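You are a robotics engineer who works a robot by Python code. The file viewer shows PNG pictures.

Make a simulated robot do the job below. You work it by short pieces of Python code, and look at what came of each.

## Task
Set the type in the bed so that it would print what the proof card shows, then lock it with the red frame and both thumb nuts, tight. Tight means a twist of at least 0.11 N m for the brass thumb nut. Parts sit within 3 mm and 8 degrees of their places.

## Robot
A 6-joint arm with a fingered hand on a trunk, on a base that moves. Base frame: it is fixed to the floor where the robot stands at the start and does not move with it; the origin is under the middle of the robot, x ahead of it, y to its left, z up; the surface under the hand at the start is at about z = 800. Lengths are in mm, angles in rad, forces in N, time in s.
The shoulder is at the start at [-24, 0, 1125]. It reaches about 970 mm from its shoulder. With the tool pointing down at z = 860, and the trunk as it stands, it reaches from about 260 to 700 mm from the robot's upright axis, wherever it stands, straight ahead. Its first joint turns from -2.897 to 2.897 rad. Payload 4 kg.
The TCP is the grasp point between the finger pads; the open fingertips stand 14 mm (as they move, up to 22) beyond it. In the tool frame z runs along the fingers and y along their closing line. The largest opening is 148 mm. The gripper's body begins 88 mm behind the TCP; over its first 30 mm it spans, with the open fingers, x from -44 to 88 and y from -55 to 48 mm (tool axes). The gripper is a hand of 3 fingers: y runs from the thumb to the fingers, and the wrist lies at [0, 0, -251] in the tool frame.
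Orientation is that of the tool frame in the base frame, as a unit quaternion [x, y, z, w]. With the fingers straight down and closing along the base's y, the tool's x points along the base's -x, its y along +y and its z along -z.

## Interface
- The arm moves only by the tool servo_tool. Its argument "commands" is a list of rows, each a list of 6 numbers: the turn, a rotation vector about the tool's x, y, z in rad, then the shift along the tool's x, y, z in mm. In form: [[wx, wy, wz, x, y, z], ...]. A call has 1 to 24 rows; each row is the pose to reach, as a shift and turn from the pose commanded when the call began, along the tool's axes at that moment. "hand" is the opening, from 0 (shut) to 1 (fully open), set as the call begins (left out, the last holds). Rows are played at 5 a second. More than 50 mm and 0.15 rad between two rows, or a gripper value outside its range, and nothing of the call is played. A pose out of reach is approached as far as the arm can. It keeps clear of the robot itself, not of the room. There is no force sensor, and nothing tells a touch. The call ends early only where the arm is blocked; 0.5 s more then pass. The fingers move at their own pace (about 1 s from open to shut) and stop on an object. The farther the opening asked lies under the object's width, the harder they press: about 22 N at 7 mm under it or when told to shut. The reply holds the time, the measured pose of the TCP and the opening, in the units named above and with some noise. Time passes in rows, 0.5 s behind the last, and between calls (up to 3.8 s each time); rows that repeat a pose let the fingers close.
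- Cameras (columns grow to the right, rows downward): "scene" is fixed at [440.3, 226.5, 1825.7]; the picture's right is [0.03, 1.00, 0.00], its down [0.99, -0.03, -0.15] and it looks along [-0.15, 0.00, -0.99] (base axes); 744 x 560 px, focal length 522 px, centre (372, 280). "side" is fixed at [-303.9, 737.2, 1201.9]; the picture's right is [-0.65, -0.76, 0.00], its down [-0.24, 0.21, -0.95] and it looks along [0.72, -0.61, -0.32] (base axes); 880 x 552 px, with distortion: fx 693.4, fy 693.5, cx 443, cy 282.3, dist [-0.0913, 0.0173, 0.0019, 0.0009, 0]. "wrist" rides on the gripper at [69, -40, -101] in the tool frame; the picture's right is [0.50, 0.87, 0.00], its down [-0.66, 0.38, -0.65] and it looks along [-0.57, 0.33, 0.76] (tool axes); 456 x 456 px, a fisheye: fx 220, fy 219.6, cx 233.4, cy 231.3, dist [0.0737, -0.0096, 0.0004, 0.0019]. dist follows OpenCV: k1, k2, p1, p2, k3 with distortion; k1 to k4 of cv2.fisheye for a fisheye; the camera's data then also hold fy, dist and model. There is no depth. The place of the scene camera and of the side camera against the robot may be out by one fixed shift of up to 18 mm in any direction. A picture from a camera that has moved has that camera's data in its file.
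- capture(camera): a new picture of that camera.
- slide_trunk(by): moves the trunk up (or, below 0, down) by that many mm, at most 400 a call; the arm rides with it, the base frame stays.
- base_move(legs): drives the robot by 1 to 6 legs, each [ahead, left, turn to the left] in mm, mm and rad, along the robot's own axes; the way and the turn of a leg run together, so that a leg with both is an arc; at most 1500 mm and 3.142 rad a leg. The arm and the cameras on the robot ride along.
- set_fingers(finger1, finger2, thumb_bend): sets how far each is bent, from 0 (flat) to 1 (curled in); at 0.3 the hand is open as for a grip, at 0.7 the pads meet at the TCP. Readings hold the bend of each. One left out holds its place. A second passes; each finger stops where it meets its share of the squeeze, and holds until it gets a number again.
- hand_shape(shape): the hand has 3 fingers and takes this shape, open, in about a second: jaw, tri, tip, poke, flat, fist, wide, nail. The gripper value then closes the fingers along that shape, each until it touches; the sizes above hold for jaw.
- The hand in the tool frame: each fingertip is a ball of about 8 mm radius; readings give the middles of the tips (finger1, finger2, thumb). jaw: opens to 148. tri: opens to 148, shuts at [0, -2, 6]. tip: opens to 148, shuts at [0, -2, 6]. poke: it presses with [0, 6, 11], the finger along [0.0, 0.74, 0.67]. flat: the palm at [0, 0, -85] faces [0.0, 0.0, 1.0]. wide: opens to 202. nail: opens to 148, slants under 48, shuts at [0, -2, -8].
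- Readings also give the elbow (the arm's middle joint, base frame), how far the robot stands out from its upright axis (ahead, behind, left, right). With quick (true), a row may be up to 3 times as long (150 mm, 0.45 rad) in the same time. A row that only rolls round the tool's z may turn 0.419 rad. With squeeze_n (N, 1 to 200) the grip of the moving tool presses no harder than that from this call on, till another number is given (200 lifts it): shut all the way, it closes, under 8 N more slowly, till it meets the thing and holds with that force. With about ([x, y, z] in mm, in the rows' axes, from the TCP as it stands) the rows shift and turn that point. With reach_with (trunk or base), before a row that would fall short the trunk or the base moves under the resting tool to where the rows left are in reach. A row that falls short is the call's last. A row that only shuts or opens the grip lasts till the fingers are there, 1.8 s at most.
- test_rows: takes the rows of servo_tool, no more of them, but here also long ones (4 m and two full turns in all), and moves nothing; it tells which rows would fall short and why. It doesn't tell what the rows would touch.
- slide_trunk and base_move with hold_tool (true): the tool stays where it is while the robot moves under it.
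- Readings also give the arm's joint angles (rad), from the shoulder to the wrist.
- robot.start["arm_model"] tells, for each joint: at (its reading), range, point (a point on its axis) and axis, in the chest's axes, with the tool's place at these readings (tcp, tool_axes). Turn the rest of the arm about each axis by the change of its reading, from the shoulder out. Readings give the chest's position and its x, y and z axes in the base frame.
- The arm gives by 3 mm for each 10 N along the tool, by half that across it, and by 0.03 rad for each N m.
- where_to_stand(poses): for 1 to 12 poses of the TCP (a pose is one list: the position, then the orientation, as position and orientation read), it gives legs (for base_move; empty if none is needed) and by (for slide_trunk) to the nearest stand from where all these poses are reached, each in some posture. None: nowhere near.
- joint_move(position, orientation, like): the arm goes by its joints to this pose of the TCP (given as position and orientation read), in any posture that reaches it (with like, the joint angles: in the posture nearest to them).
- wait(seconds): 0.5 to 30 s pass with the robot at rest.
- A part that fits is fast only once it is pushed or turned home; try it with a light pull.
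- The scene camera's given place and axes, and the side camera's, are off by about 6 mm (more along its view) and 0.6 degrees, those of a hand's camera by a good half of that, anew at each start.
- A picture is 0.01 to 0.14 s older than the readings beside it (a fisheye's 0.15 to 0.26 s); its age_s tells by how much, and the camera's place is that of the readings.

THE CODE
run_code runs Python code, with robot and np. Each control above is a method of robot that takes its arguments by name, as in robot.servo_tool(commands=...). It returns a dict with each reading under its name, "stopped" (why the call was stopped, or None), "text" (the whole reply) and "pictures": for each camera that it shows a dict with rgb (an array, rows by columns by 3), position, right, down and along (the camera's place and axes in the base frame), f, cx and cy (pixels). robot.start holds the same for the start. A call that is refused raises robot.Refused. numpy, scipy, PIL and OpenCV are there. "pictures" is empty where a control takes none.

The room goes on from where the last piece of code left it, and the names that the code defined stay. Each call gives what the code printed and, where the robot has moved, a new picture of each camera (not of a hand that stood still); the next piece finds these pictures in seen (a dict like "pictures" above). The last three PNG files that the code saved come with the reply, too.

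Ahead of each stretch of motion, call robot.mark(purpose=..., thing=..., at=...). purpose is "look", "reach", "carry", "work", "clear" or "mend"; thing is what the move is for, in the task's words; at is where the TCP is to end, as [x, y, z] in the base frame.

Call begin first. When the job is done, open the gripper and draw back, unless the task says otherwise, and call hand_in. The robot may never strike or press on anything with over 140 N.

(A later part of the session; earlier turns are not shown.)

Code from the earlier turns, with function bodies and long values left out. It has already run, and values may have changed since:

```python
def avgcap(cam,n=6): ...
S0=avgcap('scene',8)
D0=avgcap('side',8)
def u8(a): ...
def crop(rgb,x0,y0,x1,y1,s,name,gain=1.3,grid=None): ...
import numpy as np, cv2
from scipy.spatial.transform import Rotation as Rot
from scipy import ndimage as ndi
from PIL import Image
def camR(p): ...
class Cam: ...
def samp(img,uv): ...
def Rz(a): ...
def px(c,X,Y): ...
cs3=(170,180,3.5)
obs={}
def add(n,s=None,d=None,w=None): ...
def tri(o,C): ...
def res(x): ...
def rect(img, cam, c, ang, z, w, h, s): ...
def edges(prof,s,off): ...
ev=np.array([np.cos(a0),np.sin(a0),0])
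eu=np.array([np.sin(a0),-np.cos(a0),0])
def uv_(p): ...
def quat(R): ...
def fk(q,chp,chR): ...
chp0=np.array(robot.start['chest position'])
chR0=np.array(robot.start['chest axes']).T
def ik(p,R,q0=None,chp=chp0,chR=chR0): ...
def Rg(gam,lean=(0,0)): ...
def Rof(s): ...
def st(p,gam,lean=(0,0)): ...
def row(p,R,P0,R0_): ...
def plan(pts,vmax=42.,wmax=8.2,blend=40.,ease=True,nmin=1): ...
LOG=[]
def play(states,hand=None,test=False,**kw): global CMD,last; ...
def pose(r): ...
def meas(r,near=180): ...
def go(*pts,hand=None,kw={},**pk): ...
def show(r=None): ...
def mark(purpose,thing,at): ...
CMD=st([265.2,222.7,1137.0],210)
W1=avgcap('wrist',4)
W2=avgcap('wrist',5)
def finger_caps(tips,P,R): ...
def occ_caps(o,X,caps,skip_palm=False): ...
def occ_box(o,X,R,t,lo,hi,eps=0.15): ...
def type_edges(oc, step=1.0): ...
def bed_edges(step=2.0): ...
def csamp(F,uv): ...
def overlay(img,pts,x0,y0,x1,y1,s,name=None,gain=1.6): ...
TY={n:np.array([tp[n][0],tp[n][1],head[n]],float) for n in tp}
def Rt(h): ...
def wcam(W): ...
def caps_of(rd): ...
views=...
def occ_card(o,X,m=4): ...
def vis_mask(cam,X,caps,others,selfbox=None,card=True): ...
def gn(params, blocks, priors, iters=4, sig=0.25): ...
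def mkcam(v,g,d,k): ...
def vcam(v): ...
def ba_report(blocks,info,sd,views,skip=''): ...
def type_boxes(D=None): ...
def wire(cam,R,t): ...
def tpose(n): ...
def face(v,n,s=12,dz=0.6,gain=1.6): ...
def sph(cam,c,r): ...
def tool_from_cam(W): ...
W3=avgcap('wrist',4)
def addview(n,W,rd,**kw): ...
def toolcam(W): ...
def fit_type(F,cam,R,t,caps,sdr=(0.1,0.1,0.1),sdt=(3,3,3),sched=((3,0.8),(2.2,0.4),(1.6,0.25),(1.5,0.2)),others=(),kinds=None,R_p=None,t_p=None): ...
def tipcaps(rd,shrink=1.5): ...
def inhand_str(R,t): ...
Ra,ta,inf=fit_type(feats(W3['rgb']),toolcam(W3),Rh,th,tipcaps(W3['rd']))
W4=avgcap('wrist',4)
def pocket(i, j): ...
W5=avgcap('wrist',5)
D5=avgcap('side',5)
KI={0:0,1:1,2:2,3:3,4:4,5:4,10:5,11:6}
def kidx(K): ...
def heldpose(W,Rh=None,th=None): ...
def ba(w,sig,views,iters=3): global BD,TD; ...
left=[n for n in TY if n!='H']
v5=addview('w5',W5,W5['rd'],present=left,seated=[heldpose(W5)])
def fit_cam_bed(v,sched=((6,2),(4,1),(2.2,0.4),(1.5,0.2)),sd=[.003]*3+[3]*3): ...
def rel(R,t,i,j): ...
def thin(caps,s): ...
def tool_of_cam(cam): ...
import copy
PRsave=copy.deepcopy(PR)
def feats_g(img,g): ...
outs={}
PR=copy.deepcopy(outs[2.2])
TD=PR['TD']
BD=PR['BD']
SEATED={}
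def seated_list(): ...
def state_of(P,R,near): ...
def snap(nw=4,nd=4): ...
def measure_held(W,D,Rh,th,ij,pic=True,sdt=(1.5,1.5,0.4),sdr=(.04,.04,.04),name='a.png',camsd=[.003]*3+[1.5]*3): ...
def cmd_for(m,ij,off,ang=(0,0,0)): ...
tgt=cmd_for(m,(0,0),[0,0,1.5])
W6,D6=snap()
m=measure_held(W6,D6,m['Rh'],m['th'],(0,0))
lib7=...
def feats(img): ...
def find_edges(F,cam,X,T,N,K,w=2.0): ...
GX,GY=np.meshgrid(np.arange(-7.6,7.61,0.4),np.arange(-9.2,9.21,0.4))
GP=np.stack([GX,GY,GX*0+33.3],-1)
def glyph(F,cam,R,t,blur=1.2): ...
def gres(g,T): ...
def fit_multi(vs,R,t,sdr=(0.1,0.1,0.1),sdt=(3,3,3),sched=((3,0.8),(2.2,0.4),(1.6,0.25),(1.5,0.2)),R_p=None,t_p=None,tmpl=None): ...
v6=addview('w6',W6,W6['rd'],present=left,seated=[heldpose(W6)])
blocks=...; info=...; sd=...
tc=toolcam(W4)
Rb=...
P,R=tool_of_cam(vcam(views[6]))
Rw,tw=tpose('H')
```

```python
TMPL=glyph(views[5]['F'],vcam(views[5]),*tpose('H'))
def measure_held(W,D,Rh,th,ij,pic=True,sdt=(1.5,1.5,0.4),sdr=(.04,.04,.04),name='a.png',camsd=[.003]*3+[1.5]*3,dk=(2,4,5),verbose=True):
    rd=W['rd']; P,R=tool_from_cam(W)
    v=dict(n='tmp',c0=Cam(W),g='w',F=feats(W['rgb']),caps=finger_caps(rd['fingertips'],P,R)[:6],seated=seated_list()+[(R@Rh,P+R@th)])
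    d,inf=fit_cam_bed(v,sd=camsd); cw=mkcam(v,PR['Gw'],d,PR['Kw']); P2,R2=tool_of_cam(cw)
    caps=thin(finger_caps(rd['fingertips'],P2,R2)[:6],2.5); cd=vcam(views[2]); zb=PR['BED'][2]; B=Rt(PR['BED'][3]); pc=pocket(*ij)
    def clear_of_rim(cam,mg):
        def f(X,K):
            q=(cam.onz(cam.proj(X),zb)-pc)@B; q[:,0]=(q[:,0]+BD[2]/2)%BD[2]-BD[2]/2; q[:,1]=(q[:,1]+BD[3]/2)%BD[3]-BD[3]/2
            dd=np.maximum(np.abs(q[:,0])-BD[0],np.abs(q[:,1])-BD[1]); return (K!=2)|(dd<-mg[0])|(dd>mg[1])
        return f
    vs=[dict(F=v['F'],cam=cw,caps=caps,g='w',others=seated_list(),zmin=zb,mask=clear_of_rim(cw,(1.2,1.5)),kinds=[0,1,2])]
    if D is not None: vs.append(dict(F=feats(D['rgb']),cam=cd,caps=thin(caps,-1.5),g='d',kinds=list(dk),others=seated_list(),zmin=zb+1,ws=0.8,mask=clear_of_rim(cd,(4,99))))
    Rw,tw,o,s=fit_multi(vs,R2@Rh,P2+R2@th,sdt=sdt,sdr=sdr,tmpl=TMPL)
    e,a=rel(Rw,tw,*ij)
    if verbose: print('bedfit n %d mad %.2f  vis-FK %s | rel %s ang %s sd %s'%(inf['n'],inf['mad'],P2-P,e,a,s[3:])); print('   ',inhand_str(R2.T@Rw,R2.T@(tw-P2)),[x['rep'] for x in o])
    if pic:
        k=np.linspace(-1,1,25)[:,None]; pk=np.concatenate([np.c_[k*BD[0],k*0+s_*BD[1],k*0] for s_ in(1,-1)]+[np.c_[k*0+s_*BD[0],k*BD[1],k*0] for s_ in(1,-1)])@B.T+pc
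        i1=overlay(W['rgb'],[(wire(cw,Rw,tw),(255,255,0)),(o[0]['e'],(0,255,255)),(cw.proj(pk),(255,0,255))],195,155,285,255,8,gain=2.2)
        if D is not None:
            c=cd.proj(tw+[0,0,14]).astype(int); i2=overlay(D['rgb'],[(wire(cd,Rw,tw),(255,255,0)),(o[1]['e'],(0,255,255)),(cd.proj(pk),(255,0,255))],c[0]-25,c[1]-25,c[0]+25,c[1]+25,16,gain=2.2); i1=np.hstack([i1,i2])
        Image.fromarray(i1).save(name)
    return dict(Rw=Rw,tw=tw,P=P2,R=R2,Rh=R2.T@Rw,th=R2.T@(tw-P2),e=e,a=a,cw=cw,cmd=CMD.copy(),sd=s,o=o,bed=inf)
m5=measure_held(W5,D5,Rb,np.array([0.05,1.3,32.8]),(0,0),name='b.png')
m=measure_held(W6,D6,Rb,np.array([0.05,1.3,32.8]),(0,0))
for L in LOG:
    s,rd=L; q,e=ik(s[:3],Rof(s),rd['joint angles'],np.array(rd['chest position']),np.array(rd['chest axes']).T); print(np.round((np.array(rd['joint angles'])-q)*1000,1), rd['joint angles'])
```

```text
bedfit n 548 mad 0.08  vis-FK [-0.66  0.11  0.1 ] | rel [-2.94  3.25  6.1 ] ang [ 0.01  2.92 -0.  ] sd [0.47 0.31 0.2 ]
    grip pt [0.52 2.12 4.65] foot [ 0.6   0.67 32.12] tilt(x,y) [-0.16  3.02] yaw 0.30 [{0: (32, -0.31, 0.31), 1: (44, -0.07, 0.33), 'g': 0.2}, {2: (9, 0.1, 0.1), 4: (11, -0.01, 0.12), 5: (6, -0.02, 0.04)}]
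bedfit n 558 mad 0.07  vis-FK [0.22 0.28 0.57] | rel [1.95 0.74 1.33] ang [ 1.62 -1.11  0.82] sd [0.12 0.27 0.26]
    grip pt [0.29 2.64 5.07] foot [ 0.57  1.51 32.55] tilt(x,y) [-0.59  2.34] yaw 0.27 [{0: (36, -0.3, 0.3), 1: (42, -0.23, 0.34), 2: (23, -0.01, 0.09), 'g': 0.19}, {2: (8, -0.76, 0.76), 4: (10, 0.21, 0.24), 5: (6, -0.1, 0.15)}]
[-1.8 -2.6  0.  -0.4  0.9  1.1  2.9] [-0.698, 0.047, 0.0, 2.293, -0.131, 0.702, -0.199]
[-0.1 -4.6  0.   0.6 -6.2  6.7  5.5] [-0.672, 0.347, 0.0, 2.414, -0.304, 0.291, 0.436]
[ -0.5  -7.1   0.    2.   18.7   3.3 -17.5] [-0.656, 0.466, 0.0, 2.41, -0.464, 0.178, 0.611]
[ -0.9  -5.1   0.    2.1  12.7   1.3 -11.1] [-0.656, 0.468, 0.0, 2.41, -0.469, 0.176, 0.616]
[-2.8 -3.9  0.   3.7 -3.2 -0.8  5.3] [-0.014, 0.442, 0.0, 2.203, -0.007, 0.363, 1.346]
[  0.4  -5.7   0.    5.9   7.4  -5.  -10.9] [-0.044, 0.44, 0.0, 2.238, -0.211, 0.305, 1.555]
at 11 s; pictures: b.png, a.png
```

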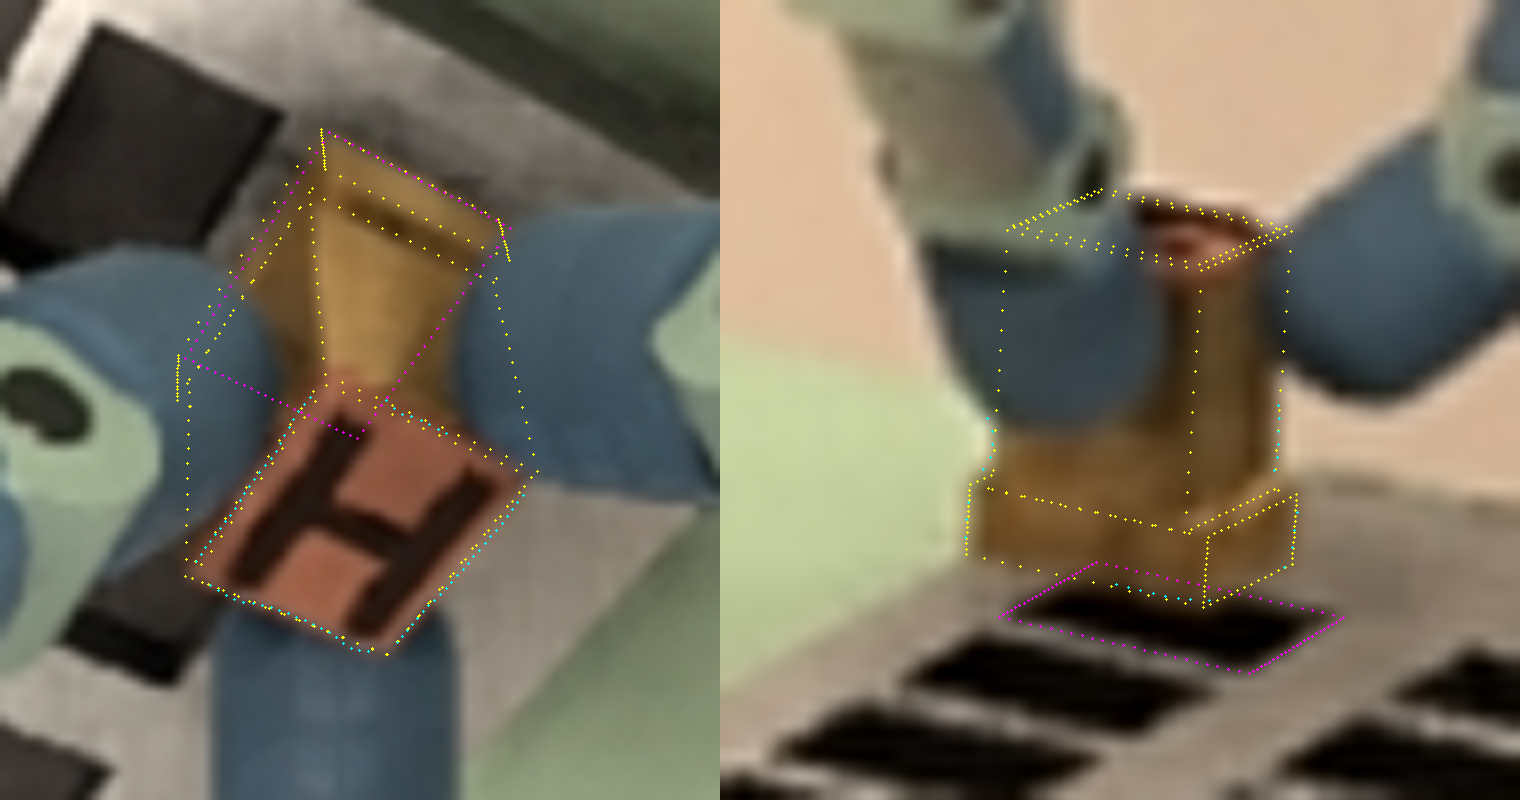

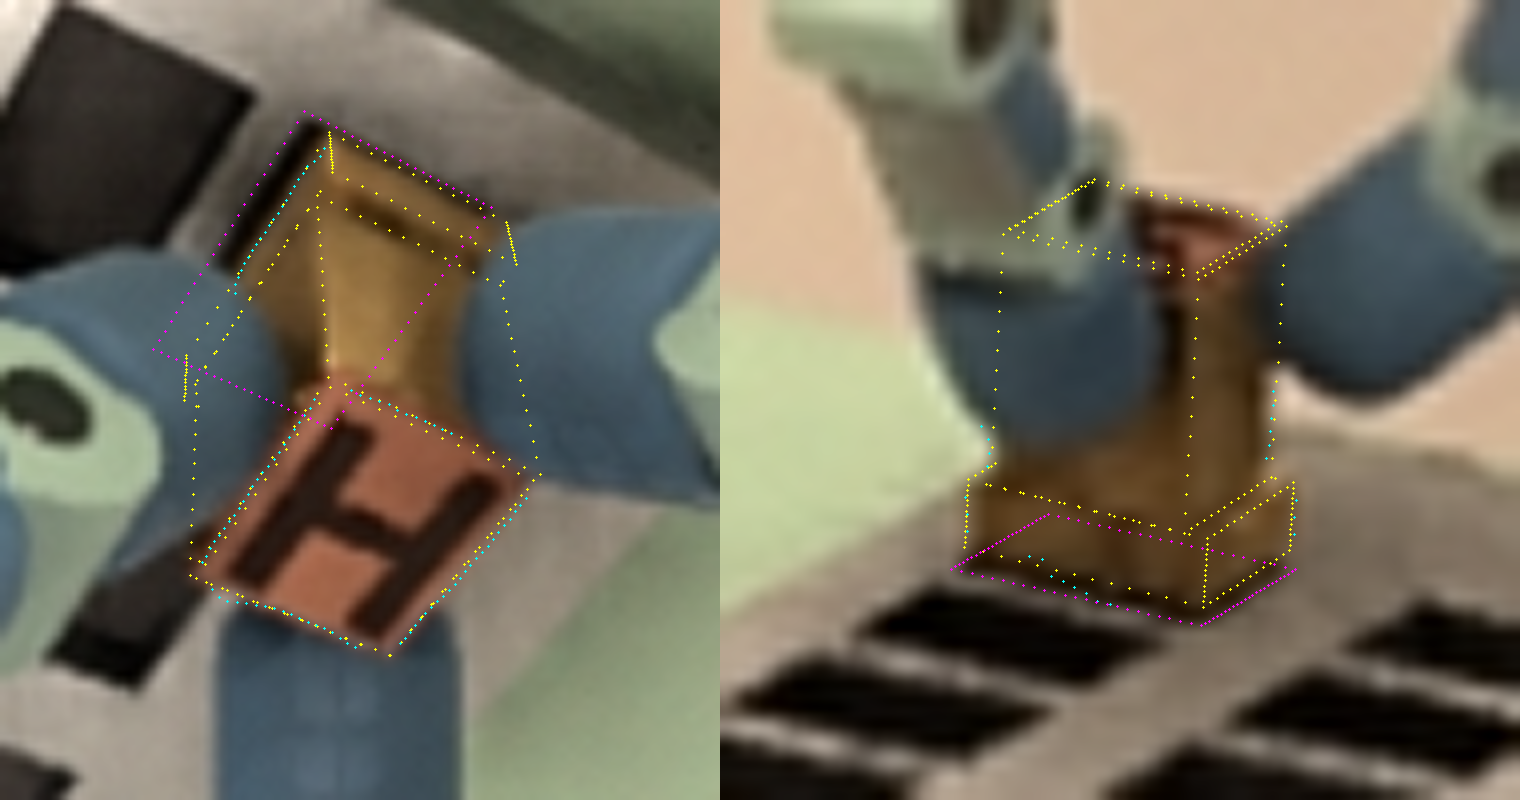

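```python
src=open('lib7.py').read()
src=src.replace("m=K==6; sc[m]=-g[m,:,2]","m=K==6; sc[m]=-g[m,:,2]\n        m=K==7; sc[m]=-g[m,:,0]-0.2*g[m,:,2]")
src=src.replace("if 'mask' in v: m&=v['mask'](X,K)","if 'mask' in v:\n                K=v['mask'](X,K); m&=K>=0")
src=src.replace("0.15*np.where(K<=1,0.5 if tmpl is None or it<1 else 0.1,1)","0.15*np.where(K<=1,0.5 if tmpl is None or it<1 else 0.1,np.where(K==6,0.3,1))")
open('lib7.py','w').write(src); exec(src); KI[6]=7; KI[7]=7
def measure_held(W,D,Rh,th,ij,pic=True,sdt=(1.5,1.5,0.35),sdr=(.04,.04,.04),name='a.png',camsd=[.003]*3+[1.5]*3,dk=(2,4,5),verbose=True):
    rd=W['rd']; P,R=tool_from_cam(W)
    v=dict(n='tmp',c0=Cam(W),g='w',F=feats(W['rgb']),caps=finger_caps(rd['fingertips'],P,R)[:6],seated=seated_list()+[(R@Rh,P+R@th)])
    d,inf=fit_cam_bed(v,sd=camsd); cw=mkcam(v,PR['Gw'],d,PR['Kw']); P2,R2=tool_of_cam(cw)
    caps=thin(finger_caps(rd['fingertips'],P2,R2)[:6],2.5); cd=vcam(views[2]); zb=PR['BED'][2]; B=Rt(PR['BED'][3]); pc=pocket(*ij)
    def rim(cam,mg,kk):
        def f(X,K):
            q=(cam.onz(cam.proj(X),zb)-PR['BED'][:3])@B; out=(np.abs(q[:,0])>3*BD[2])|(np.abs(q[:,1])>1.5*BD[3])
            q[:,0]=q[:,0]%BD[2]-BD[2]/2; q[:,1]=(q[:,1]+BD[3]/2)%BD[3]-BD[3]/2
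            dd=np.where(out,5,np.maximum(np.abs(q[:,0])-BD[0],np.abs(q[:,1])-BD[1])); return np.where(K!=2,K,np.where(dd<-mg[0],7,np.where(dd>mg[1],2,kk)))
        return f
    vs=[dict(F=v['F'],cam=cw,caps=caps,g='w',others=seated_list(),zmin=zb,mask=rim(cw,(0.7,1.5),6),kinds=[0,1,2])]
    if D is not None: vs.append(dict(F=feats(D['rgb']),cam=cd,caps=thin(caps,-1.5),g='d',kinds=list(dk),others=seated_list(),zmin=zb+1,ws=0.8,mask=rim(cd,(5,99),-1)))
    Rw,tw,o,s=fit_multi(vs,R2@Rh,P2+R2@th,sdt=sdt,sdr=sdr,tmpl=TMPL)
    e,a=rel(Rw,tw,*ij)
    if verbose: print('bedfit n %d mad %.2f  vis-FK %s | rel %s ang %s sd %s'%(inf['n'],inf['mad'],P2-P,e,a,s[3:])); print('   ',inhand_str(R2.T@Rw,R2.T@(tw-P2)),[x['rep'] for x in o])
    if pic:
        k=np.linspace(-1,1,25)[:,None]; pk=np.concatenate([np.c_[k*BD[0],k*0+s_*BD[1],k*0] for s_ in(1,-1)]+[np.c_[k*0+s_*BD[0],k*BD[1],k*0] for s_ in(1,-1)])@B.T+pc
        i1=overlay(W['rgb'],[(wire(cw,Rw,tw),(255,255,0)),(o[0]['e'],(0,255,255)),(cw.proj(pk),(255,0,255))],195,155,285,255,8,gain=2.2)
        if D is not None:
            c=cd.proj(tw+[0,0,14]).astype(int); i2=overlay(D['rgb'],[(wire(cd,Rw,tw),(255,255,0)),(o[1]['e'],(0,255,255)),(cd.proj(pk),(255,0,255))],c[0]-25,c[1]-25,c[0]+25,c[1]+25,16,gain=2.2); i1=np.hstack([i1,i2])
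        Image.fromarray(i1).save(name)
    return dict(Rw=Rw,tw=tw,P=P2,R=R2,Rh=R2.T@Rw,th=R2.T@(tw-P2),e=e,a=a,cw=cw,cmd=CMD.copy(),sd=s,o=o,bed=inf)
m5=measure_held(W5,D5,Rb,np.array([0.05,1.3,32.8]),(0,0),pic=False)
m=measure_held(W6,D6,Rb,np.array([0.05,1.3,32.8]),(0,0))
```

```text
bedfit n 548 mad 0.08  vis-FK [-0.66  0.11  0.1 ] | rel [-2.39  3.07  6.1 ] ang [-0.32  1.95 -0.1 ] sd [0.17 0.18 0.21]
    grip pt [0.5  2.2  4.63] foot [ 0.42  1.22 32.11] tilt(x,y) [0.17 2.05] yaw 0.39 [{0: (32, -0.22, 0.22), 1: (44, 0.03, 0.28), 6: (42, 0.14, 0.16), 'g': 0.2}, {4: (11, 0.16, 0.28), 5: (6, -0.04, 0.28), 7: (7, 0.08, 0.08)}]
bedfit n 558 mad 0.07  vis-FK [0.22 0.28 0.57] | rel [ 1.79 -0.    1.69] ang [-0.05 -1.12  0.13] sd [0.11 0.12 0.2 ]
    grip pt [0.36 2.49 4.7 ] foot [-0.16  1.36 32.17] tilt(x,y) [1.08 2.35] yaw 0.88 [{0: (35, -0.2, 0.2), 1: (44, 0.11, 0.33), 6: (2, 0.19, 0.19), 7: (39, 0.04, 0.09), 'g': 0.2}, {4: (9, 0.35, 0.4), 5: (6, -0.01, 0.18), 7: (13, 0.13, 0.13)}]
at 11 s; pictures: a.png
```

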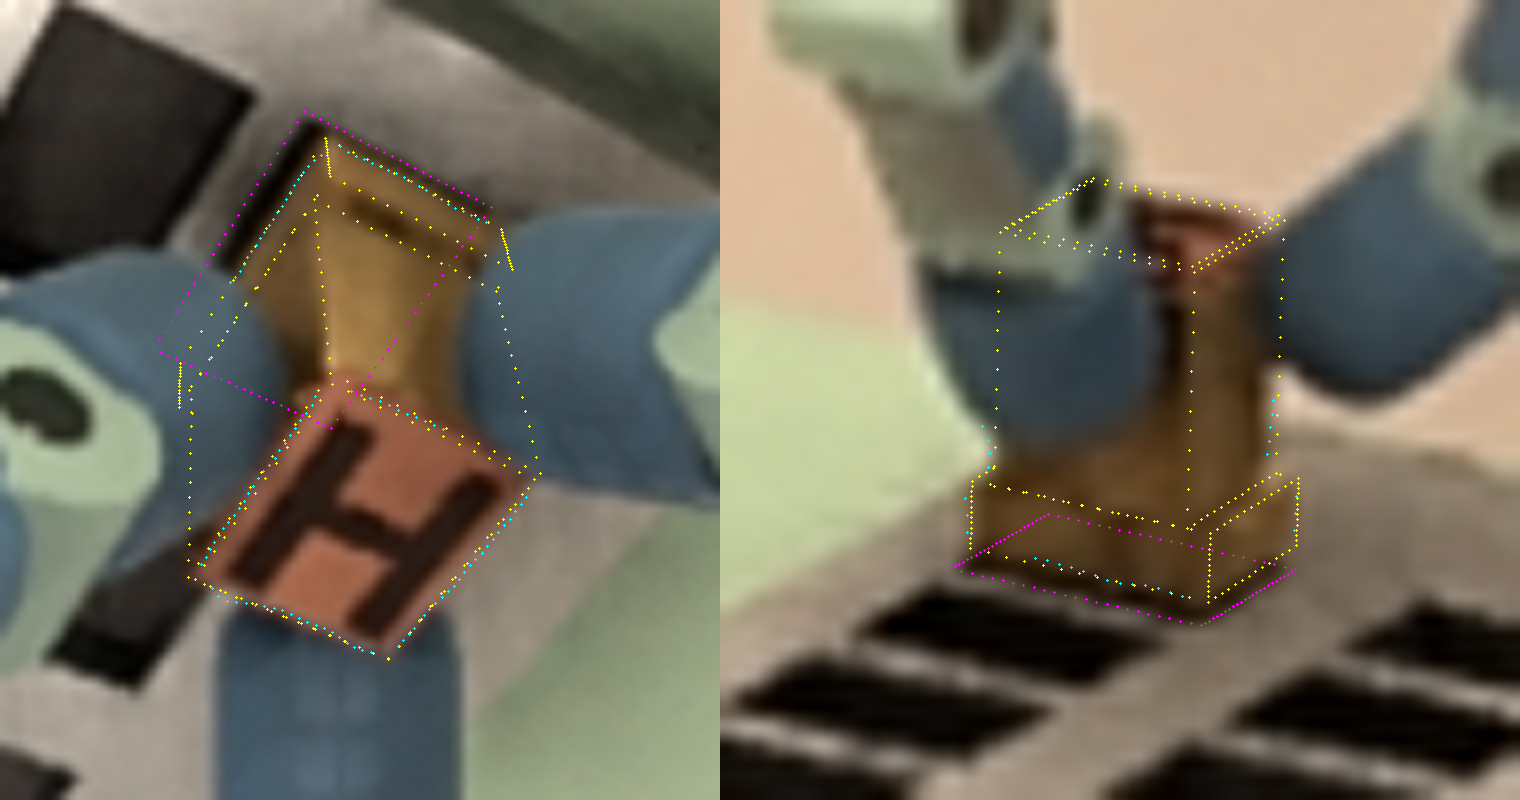

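```python
ij=(0,0); A_=np.array([2.2,-3.0,0])
seq=[([0.9,1.1,1.2],A_),([0.6,1.1,-0.2],A_),([-0.4,0.1,-0.5],A_),([-1.5,-1.0,-0.8],A_),([-1.2,-0.6,-2.0],A_*0.7),([-0.6,0,-3.5],A_*0.3)]
r=play([cmd_for(m,ij,o,a) for o,a in seq]); show()
W7,D7=snap(); m7=measure_held(W7,D7,m['Rh'],m['th'],ij,sdt=(1.5,1.5,1.5),sdr=(.06,.06,.06))
```

```text
t 12.2 cmd [366.61   4.72 848.87  44.53  -3.    -2.4 ] meas-cmd [-1.61  0.68  0.13 -0.17  0.22 -0.26] gap 17.4 tips [[16.0, 9.1, 5.9], [-16.4, 9.5, 5.5], [-0.1, -14.0, 4.7]] q [-0.049, 0.45, 0.0, 2.251, -0.229, 0.271, 1.588] chest [-54.3, 0.2, 1129.8]
bedfit n 527 mad 0.08  vis-FK [-1.22 -0.66 -0.27] | rel [-1.12 -0.01 -3.74] ang [ 2.92 -1.39  0.27] sd [0.53 0.35 0.39]
    grip pt [0.63 2.54 4.45] foot [ 0.92  1.18 31.92] tilt(x,y) [-0.61  2.84] yaw 0.45 [{0: (33, -0.39, 0.39), 1: (40, 0.11, 0.46), 'g': 0.21}, {4: (8, 0.16, 0.19), 5: (2, 0.12, 0.12)}]
at 12 s; pictures: scene, wrist, side, a.png
```

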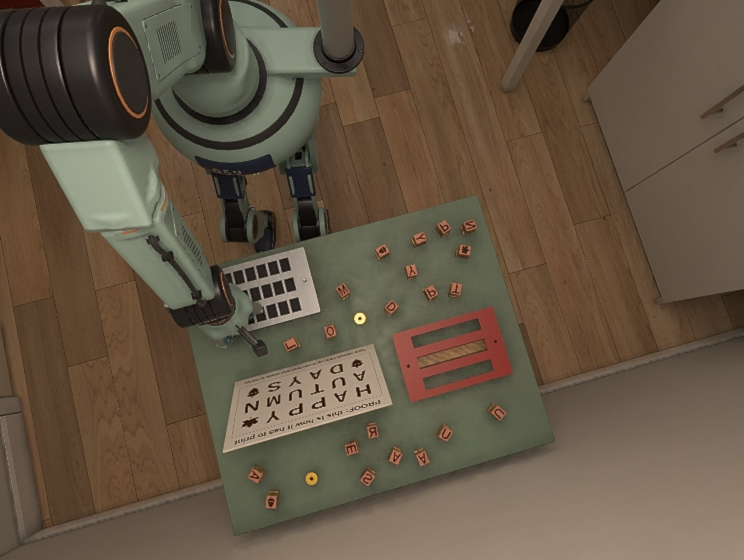

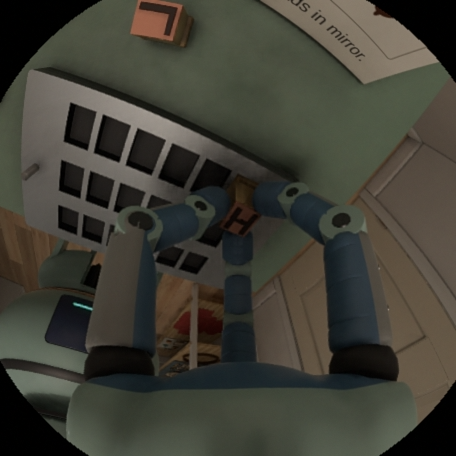

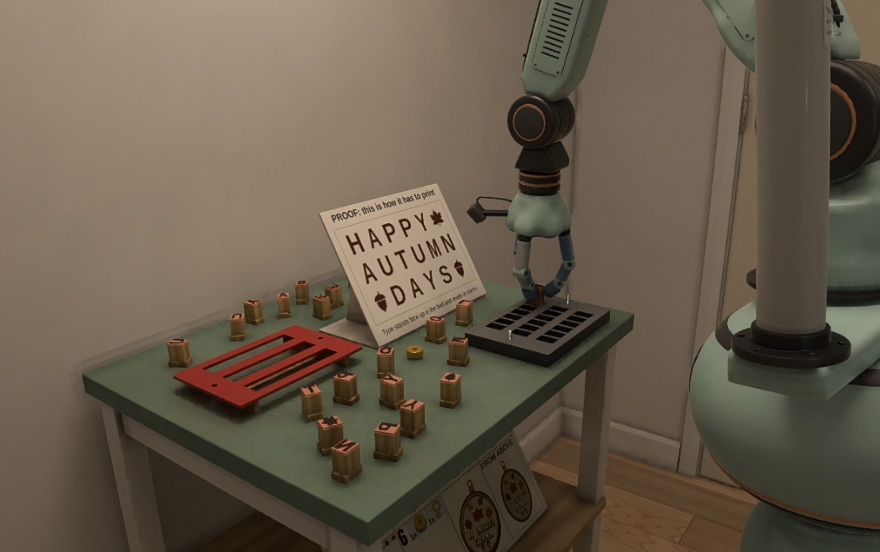

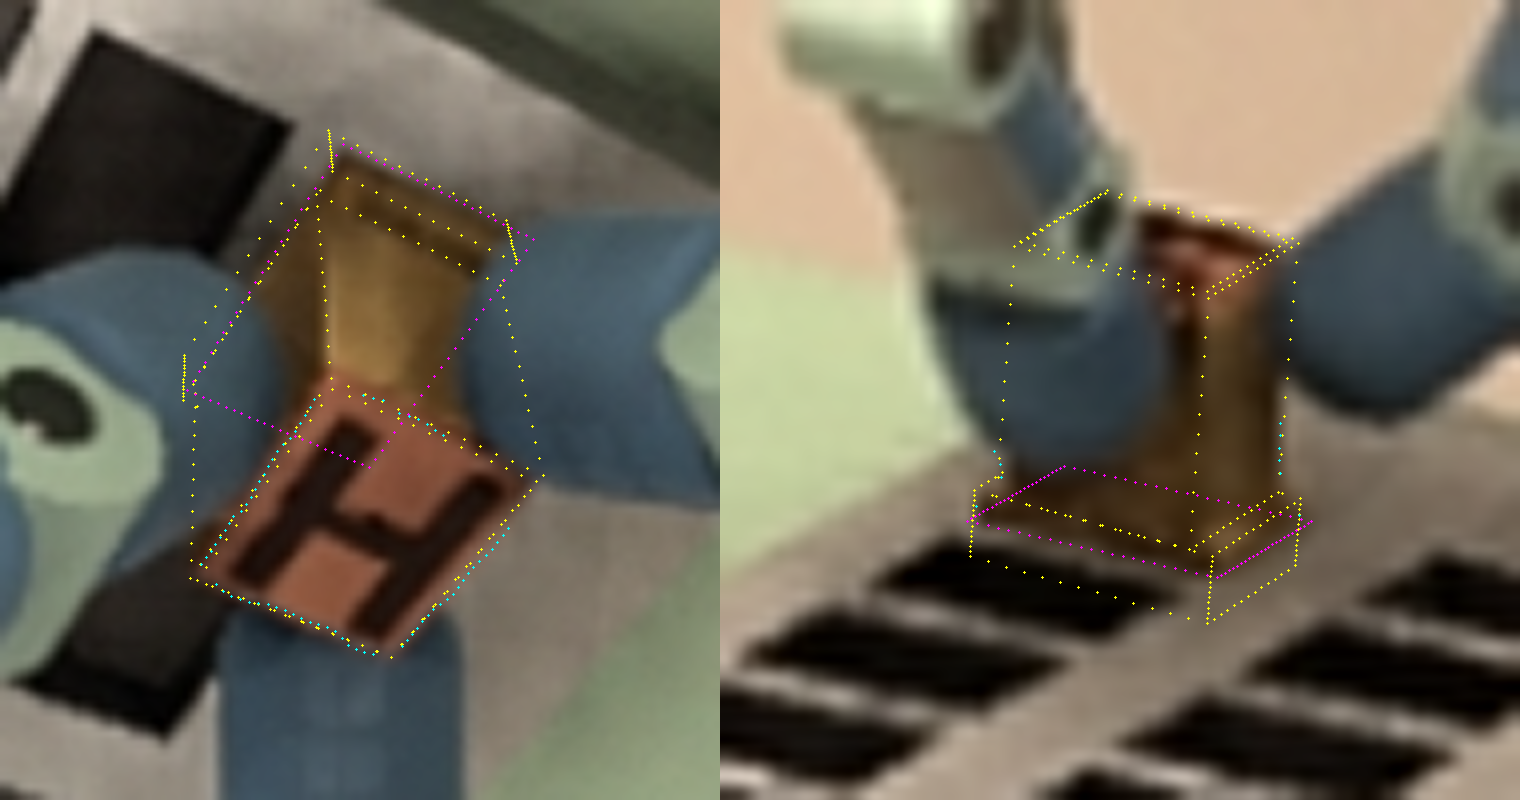

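```python
for mm,W in [(m5,W5),(m,W6),(m7,W7)]: print(mm['P'],tool_from_cam(W)[0],W['rd']['position'])
print(m['P']-m['cmd'][:3],m7['P']-m7['cmd'][:3],state_of(m['P'],m['R'],44)-m['cmd'],state_of(m7['P'],m7['R'],44)-m7['cmd'])
m7b=dict(m7); m7b['Rw']=m7['R']@m['Rh']; m7b['tw']=m7['P']+m7['R']@m['th']; print(rel(m7b['Rw'],m7b['tw'],0,0))
tgt=cmd_for(m7b,ij,[0,0,-5.0],[0,0,0]); mark('carry','type H',tgt)
r=go(tgt); show()
mark('clear','type H',tgt+[0,0,40,0,0,0])
r=play([CMD],hand=0.18); show()
W8,D8=snap(); m8=measure_held(W8,D8,m['Rh'],m['th'],ij,sdt=(1.5,1.5,2.5),sdr=(.06,.06,.06))
```

```text
[369.63   7.07 858.68] [370.29   6.96 858.59] [369.4, 4.7, 859.8]
[367.04   4.22 854.19] [366.83   3.94 853.62] [367.1, 3.4, 854.5]
[364.57   6.85 848.41] [365.8    7.5  848.68] [365.0, 5.4, 849.0]
[-0.49  1.61  0.13] [-2.04  2.13 -0.46] [-0.49  1.61  0.13  0.05  0.28 -0.09] [-2.04  2.13 -0.46 -0.22 -0.56 -0.88]
(array([-0.91, -1.08, -4.03]), array([ 1.24, -1.9 , -0.27]))
t 12.7 cmd [368.81   3.21 847.9   44.82  -1.44  -0.76] meas-cmd [-0.71 -0.31 -0.3   0.    0.14  0.12] gap 19.4 tips [[16.0, 9.1, 5.9], [-16.4, 9.5, 5.5], [-0.1, -14.0, 4.7]] q [-0.024, 0.466, 0.0, 2.217, -0.091, 0.318, 1.422] chest [-54.4, 0.0, 1129.8]
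t 13.8 cmd [368.81   3.21 847.9   44.82  -1.44  -0.76] meas-cmd [-0.31  0.09 -0.2   0.    0.04 -0.  ] gap 26.6 tips [[19.2, 10.5, 5.4], [-19.3, 10.8, 5.8], [-0.1, -20.4, 5.3]] q [-0.024, 0.464, 0.0, 2.217, -0.091, 0.316, 1.422] chest [-54.5, 0.3, 1129.8]
bedfit n 519 mad 0.08  vis-FK [-1.25  0.14 -0.5 ] | rel [ 0.24  0.24 -7.44] ang [-1.3   0.01  0.81] sd [0.55 0.39 0.43]
    grip pt [0.17 2.41 6.62] foot [-0.68  1.59 34.09] tilt(x,y) [1.78 1.7 ] yaw 0.25 [{0: (38, -0.17, 0.17), 1: (44, 0.19, 0.19), 'g': 0.17}, {4: (10, -0.04, 0.06)}]
at 14 s; pictures: scene, wrist, side, a.png
```

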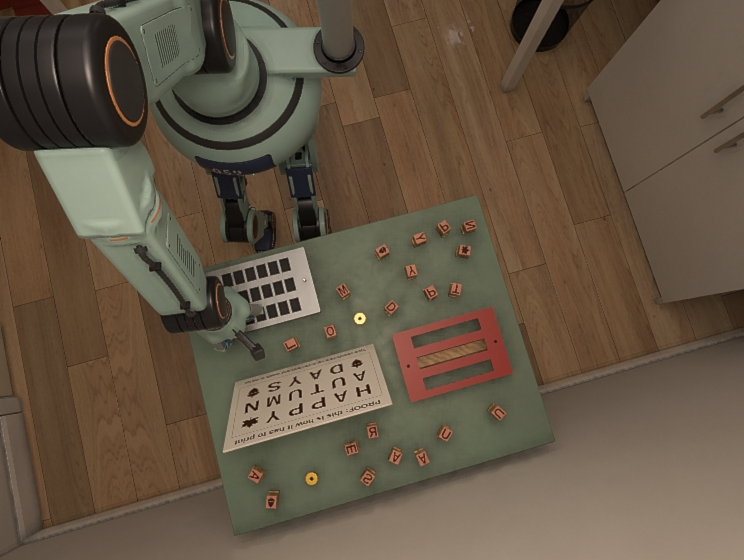

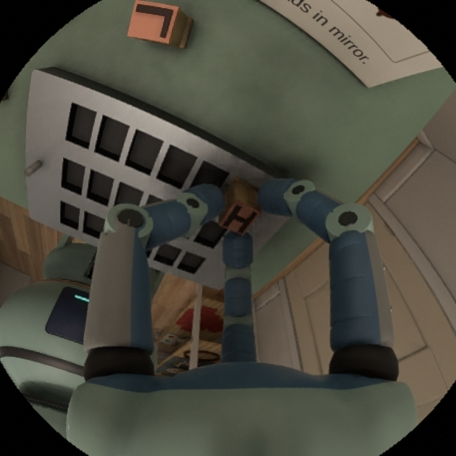

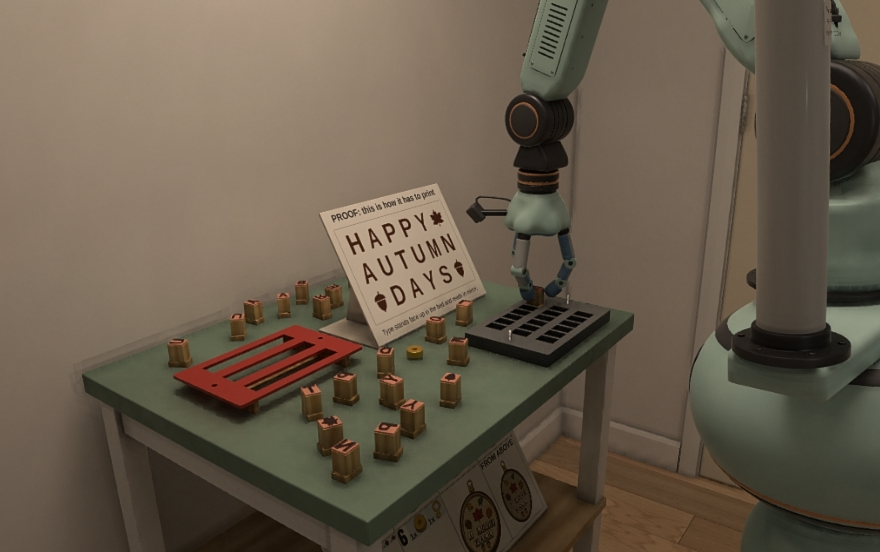

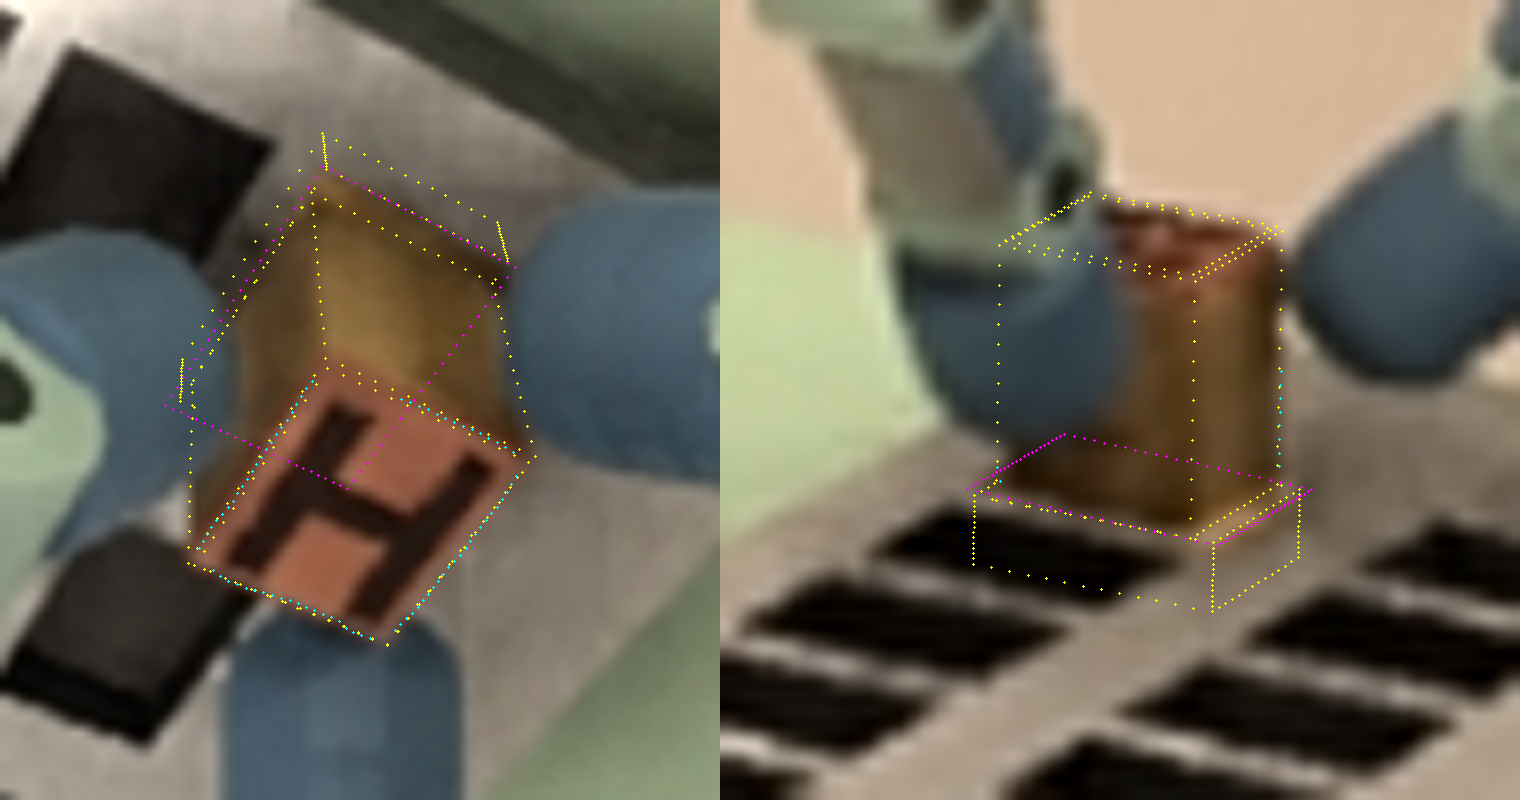

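```python
SEATED[(0,0)]='H'
for W in [W1,W2,W3,W4,W5,W6,W7,W8]:
    rd=W['rd']; Pf,Rf,_=fk(rd['joint angles'],np.array(rd['chest position']),np.array(rd['chest axes']).T); P,R=pose(rd); Pc_,Rc_=tool_from_cam(W)
    print('fk-read',Pf-P,np.degrees(Rot.from_matrix(Rf@R.T).as_rotvec()),' cam-read',Pc_-P,np.degrees(Rot.from_matrix(Rc_@R.T).as_rotvec()), rd['robot x, y, heading'])
print(seen['wrist']['position'],W8['position'],W8['r']['pictures']['wrist']['position'],last['pictures'].keys())
if 'wrist' in last['pictures']: print(last['pictures']['wrist']['position'])
left=[n for n in TY if n!='H']
def ikb(p,R,base,q0=None):
    B=Rz(base[2]); return ik(p,R,q0,B@(chp0-[-0.2,0.6,0])+[base[0],base[1],0],B@chR0)
pts={n:np.r_[PR['t_'+n][:2],833] for n in ['U1','U2','A1','A2','S','A3','ac2','ac1','Y2','M']}
pts['nut2']=np.array([661,140,815.])
for n in ['S','A3','ac2','nut2']: pts[n+'^']=np.r_[pts[n][:2],1035]
for ij_ in [(2,0),(2,2),(2,3),(2,4),(2,5),(1,5)]: pts[str(ij_)]=pocket(*ij_)+[0,0,26]
for du,dv in [(0,0),(-60,30),(-110,45),(-130,40),(-164,43),(-150,55)]:
    b=du*eu+dv*ev; print((du,dv),b[:2],{n:(round(float(ikb(p,Rg(120),[b[0],b[1],0])[0][3]),2)) for n,p in pts.items()})
    print('     j6',{n:(round(float(ikb(p,Rg(120),[b[0],b[1],0])[0][5]),2)) for n,p in pts.items() if n[0] in '(aYM'})
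```

```text
fk-read [ 0.49 -0.6   0.34] [-0.12  0.   -0.02]  cam-read [ 0.18  0.11 -0.17] [-0.06 -0.11  0.08] [-0.2, 0.6, 0.002]
fk-read [-0.81 -0.75  0.34] [0.09 0.04 0.11]  cam-read [-0.04  0.28 -0.23] [0.06 0.01 0.01] [-0.2, 0.6, 0.002]
fk-read [-0.17  0.27  1.25] [ 0.04 -0.08 -0.11]  cam-read [-0.46 -0.12  0.44] [-0.06 -0.05 -0.15] [-0.2, 0.6, 0.002]
fk-read [-0.12  0.39  1.01] [ 0.04 -0.09 -0.1 ]  cam-read [-0.4  -0.02  0.48] [-0.07 -0.07 -0.13] [-0.2, 0.6, 0.002]
fk-read [ 0.11  1.03 -0.46] [ 0.06  0.07 -0.09]  cam-read [ 0.89  2.26 -1.21] [-0.1   0.03 -0.17] [-0.2, 0.6, 0.002]
fk-read [-0.31 -0.19  0.84] [ 0.03 -0.08 -0.06]  cam-read [-0.27  0.54 -0.88] [-0.1  -0.02 -0.1 ] [-0.2, 0.6, 0.002]
fk-read [0.43 0.35 0.68] [-0.2   0.01  0.  ]  cam-read [ 0.8   2.1  -0.32] [-0.27  0.07 -0.05] [-0.2, 0.6, 0.002]
fk-read [-0.68  0.15  1.  ] [-0.02 -0.03  0.02]  cam-read [ 0.62  1.86 -0.14] [-0.2   0.02 -0.  ] [-0.2, 0.6, 0.002]
[424.3  63.1 947.5] [424.3  63.1 947.5] [424.3  63.1 947.5] dict_keys([])
(0, 0) [0. 0.] {'U1': 0.21, 'U2': 0.21, 'A1': 0.21, 'A2': 0.54, 'S': 0.21, 'A3': 0.95, 'ac2': 0.29, 'ac1': 2.21, 'Y2': 2.07, 'M': 2.18, 'nut2': 0.7, 'S^': 0.21, 'A3^': 0.8, 'ac2^': 0.21, 'nut2^': 0.47, '(2, 0)': 2.45, '(2, 2)': 2.48, '(2, 3)': 2.49, '(2, 4)': 2.49, '(2, 5)': 2.49, '(1, 5)': 2.37}
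     j6 {'ac2': 1.36, 'ac1': 0.31, 'Y2': 0.4, 'M': 0.32, 'ac2^': 1.66, '(2, 0)': 0.17, '(2, 2)': 0.15, '(2, 3)': 0.14, '(2, 4)': 0.14, '(2, 5)': 0.15, '(1, 5)': 0.23}
(-60, 30) [14.39 65.52] {'U1': 0.67, 'U2': 0.91, 'A1': 0.74, 'A2': 0.94, 'S': 0.79, 'A3': 1.06, 'ac2': 0.66, 'ac1': 2.39, 'Y2': 2.27, 'M': 2.32, 'nut2': 0.93, 'S^': 0.59, 'A3^': 0.93, 'ac2^': 0.34, 'nut2^': 0.79, '(2, 0)': 2.46, '(2, 2)': 2.52, '(2, 3)': 2.54, '(2, 4)': 2.56, '(2, 5)': 2.57, '(1, 5)': 2.45}
     j6 {'ac2': 1.17, 'ac1': 0.19, 'Y2': 0.27, 'M': 0.22, 'ac2^': 1.62, '(2, 0)': 0.16, '(2, 2)': 0.12, '(2, 3)': 0.1, '(2, 4)': 0.09, '(2, 5)': 0.08, '(1, 5)': 0.17}
(-110, 45) [ 16.68 117.67] {'U1': 0.97, 'U2': 1.09, 'A1': 0.93, 'A2': 1.07, 'S': 0.91, 'A3': 1.04, 'ac2': 0.67, 'ac1': 2.49, 'Y2': 2.4, 'M': 2.38, 'nut2': 0.97, 'S^': 0.75, 'A3^': 0.91, 'ac2^': 0.36, 'nut2^': 0.84, '(2, 0)': 2.42, '(2, 2)': 2.5, '(2, 3)': 2.53, '(2, 4)': 2.56, '(2, 5)': 2.58, '(1, 5)': 2.47}
     j6 {'ac2': 1.16, 'ac1': 0.12, 'Y2': 0.19, 'M': 0.18, 'ac2^': 1.6, '(2, 0)': 0.2, '(2, 2)': 0.14, '(2, 3)': 0.12, '(2, 4)': 0.09, '(2, 5)': 0.07, '(1, 5)': 0.16}
(-130, 40) [  6.94 135.84] {'U1': 0.98, 'U2': 1.08, 'A1': 0.91, 'A2': 1.04, 'S': 0.85, 'A3': 0.96, 'ac2': 0.5, 'ac1': 2.5, 'Y2': 2.42, 'M': 2.36, 'nut2': 0.9, 'S^': 0.68, 'A3^': 0.81, 'ac2^': 0.21, 'nut2^': 0.76, '(2, 0)': 2.37, '(2, 2)': 2.45, '(2, 3)': 2.49, '(2, 4)': 2.52, '(2, 5)': 2.55, '(1, 5)': 2.43}
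     j6 {'ac2': 1.25, 'ac1': 0.11, 'Y2': 0.17, 'M': 0.19, 'ac2^': 1.67, '(2, 0)': 0.23, '(2, 2)': 0.18, '(2, 3)': 0.15, '(2, 4)': 0.12, '(2, 5)': 0.1, '(1, 5)': 0.18}
(-164, 43) [  1.51 169.54] {'U1': 1.06, 'U2': 1.13, 'A1': 0.94, 'A2': 1.05, 'S': 0.84, 'A3': 0.87, 'ac2': 0.21, 'ac1': 2.53, 'Y2': 2.47, 'M': 2.36, 'nut2': 0.85, 'S^': 0.67, 'A3^': 0.7, 'ac2^': 0.21, 'nut2^': 0.69, '(2, 0)': 2.3, '(2, 2)': 2.39, '(2, 3)': 2.44, '(2, 4)': 2.48, '(2, 5)': 2.51, '(1, 5)': 2.4}
     j6 {'ac2': 1.4, 'ac1': 0.09, 'Y2': 0.14, 'M': 0.19, 'ac2^': 1.65, '(2, 0)': 0.28, '(2, 2)': 0.21, '(2, 3)': 0.19, '(2, 4)': 0.16, '(2, 5)': 0.13, '(1, 5)': 0.21}
(-150, 55) [ 16.58 158.9 ] {'U1': 1.12, 'U2': 1.19, 'A1': 1.03, 'A2': 1.13, 'S': 0.96, 'A3': 1.0, 'ac2': 0.61, 'ac1': 2.55, 'Y2': 2.49, 'M': 2.41, 'nut2': 0.97, 'S^': 0.81, 'A3^': 0.86, 'ac2^': 0.21, 'nut2^': 0.84, '(2, 0)': 2.36, '(2, 2)': 2.45, '(2, 3)': 2.49, '(2, 4)': 2.53, '(2, 5)': 2.56, '(1, 5)': 2.45}
     j6 {'ac2': 1.19, 'ac1': 0.07, 'Y2': 0.13, 'M': 0.16, 'ac2^': 1.68, '(2, 0)': 0.24, '(2, 2)': 0.18, '(2, 3)': 0.15, '(2, 4)': 0.12, '(2, 5)': 0.09, '(1, 5)': 0.17}
at 14 s; pictures: none, as the robot has not moved
```

```python
a0=np.radians(PR['BED'][3]); ev=np.array([np.cos(a0),np.sin(a0),0]); eu=np.array([np.sin(a0),-np.cos(a0),0])
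cs=vcam(views[0]); cd=vcam(views[2])
g=D0['rgb'].mean(2); pts=[]
for y in range(10,280,20):
    x0=int(583-(y/280)*15); pr=g[y-3:y+4,x0-8:x0+9].mean(0); i=np.argmin(pr); pts.append([x0-8+i+0.5*(pr[i-1]-pr[i+1])/(pr[i-1]-2*pr[i]+pr[i+1]),y])
pts=np.array(pts); d=cd.ray(pts); az=np.arctan2(d[:,1],d[:,0]); print(np.degrees(az))
crop(S0['rgb'],0,500,70,560,16,'a.png',gain=2,grid=10)
dd=cs.ray(np.array([[2,555.3],[10,550.8],[18,546.2]])); az2=np.arctan2(dd[:,1],dd[:,0]); print(np.degrees(az2))
a1,a2=np.median(az),np.mean(az2); s=np.linalg.solve(np.array([[np.cos(a1),-np.cos(a2)],[np.sin(a1),-np.sin(a2)]]),(cs.t-cd.t)[:2]); print('corner',uv_(cd.t+s[0]*np.array([np.cos(a1),np.sin(a1),0])))
for c,pts in [((530,320,6),[(50,392),(770,185),(1230,58)]),((0,440,5),[(220,440),(690,305),(1100,190)])]:
    for p in pts: print('skirting foot',uv_(cs.onz(px(c,*p),0)))
for p in [(1347,912),(226,1244),(21,333),(1075,54)]: print('table',uv_(cs.onz(px(cs3,*p),PR['ZT'][0])))
for n in ['U1','U2','A1','A2','S','A3','ac2','R','E']: print(n,uv_(PR['t_'+n]),PR['t_'+n][2])
C2={'s':cs,'d':cd,'w':vcam(views[3])}
XN={n:tri(obs[n],C2) for n in obs}; cardQ=np.array([XN[k] for k in ['c_bl','c_tl','c_tr','c_br']])
for n in ['c_bl','c_tl','c_tr','c_br','nut1','stud_l','stud_r','f_hr','f_hl']: print(n,XN[n],uv_(XN[n]))
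# hand outline seen by the side camera, in the tool's radial plane of finger2
P,R=tool_of_cam(vcam(v5)); e2=R@np.array([np.cos(np.radians(150)),np.sin(np.radians(150)),0]); zz=R[:,2]
U,V=np.meshgrid(np.arange(-110,90,0.2),np.arange(-300,45,0.2)); X=P+U[...,None]*e2+V[...,None]*zz; uv=cd.proj(X).astype(np.float32)
im=np.ascontiguousarray(u8(1.7*cv2.remap(D5['rgb'].astype(np.float32),uv[...,0],uv[...,1],cv2.INTER_CUBIC)))
for u in range(-100,90,20): cv2.line(im,((u+110)*5,0),((u+110)*5,im.shape[0]),(255,255,0),1); cv2.putText(im,str(u),((u+110)*5+2,15),0,0.5,(0,0,255),1)
for v in range(-300,45,20): cv2.line(im,(0,(v+300)*5),(im.shape[1],(v+300)*5),(255,255,0),1); cv2.putText(im,str(v),(2,(v+300)*5-2),0,0.5,(0,0,255),1)
cv2.circle(im,(int((18.7+110)*5),306*5),40,(255,0,0),1)
Image.fromarray(im).save('b.png')
```

```text
[-50.97 -50.96 -50.97 -50.99 -50.99 -50.97 -50.97 -50.98 -50.96 -50.94 -50.96 -50.97 -50.97 -50.96]
[-63.27 -63.28 -63.31]
corner [1042.48  759.6 ]
skirting foot [-680.24  740.2 ]
skirting foot [-1120.72   740.58]
skirting foot [-1407.12   743.7 ]
skirting foot [1020.6   740.36]
skirting foot [710.67 740.73]
skirting foot [435.75 742.76]
table [-435.91  735.17]
table [183.88 735.81]
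table [183.17 236.59]
table [-435.66  237.48]
U1 [-341.83  652.58] 45.502119617960204
U2 [-236.78  662.49] 147.188073211753
A1 [-183.87  692.57] 21.177751430728716
A2 [-137.28  676.62] -25.56112935506659
S [-78.48 698.5 ] -38.18541620375709
A3 [114.94 639.36] 59.99083396742951
ac2 [ 97.98 690.74] 176.07427215010884
R [-109.2   622.37] 187.59066881331327
E [-63.83 641.1 ] 104.48435323472064
c_bl [418.98 259.23 806.34] [-152.75  468.42]
c_tl [516.73 283.08 979.41] [-152.8   569.03]
c_tr [581.83  19.94 979.59] [118.28 570.03]
c_br [481.83  -2.72 806.95] [116.63 467.51]
nut1 [369.97 235.62 812.26] [-141.4   415.21]
stud_l [295.3  131.96 834.02] [-58.35 318.14]
stud_r [335.45 -35.07 834.88] [113.44 317.63]
f_hr [463.12 323.93 822.52] [-205.17  526.61]
f_hl [422.46 491.5  822.29] [-377.6   526.75]
at 14 s; pictures: a.png, b.png
```

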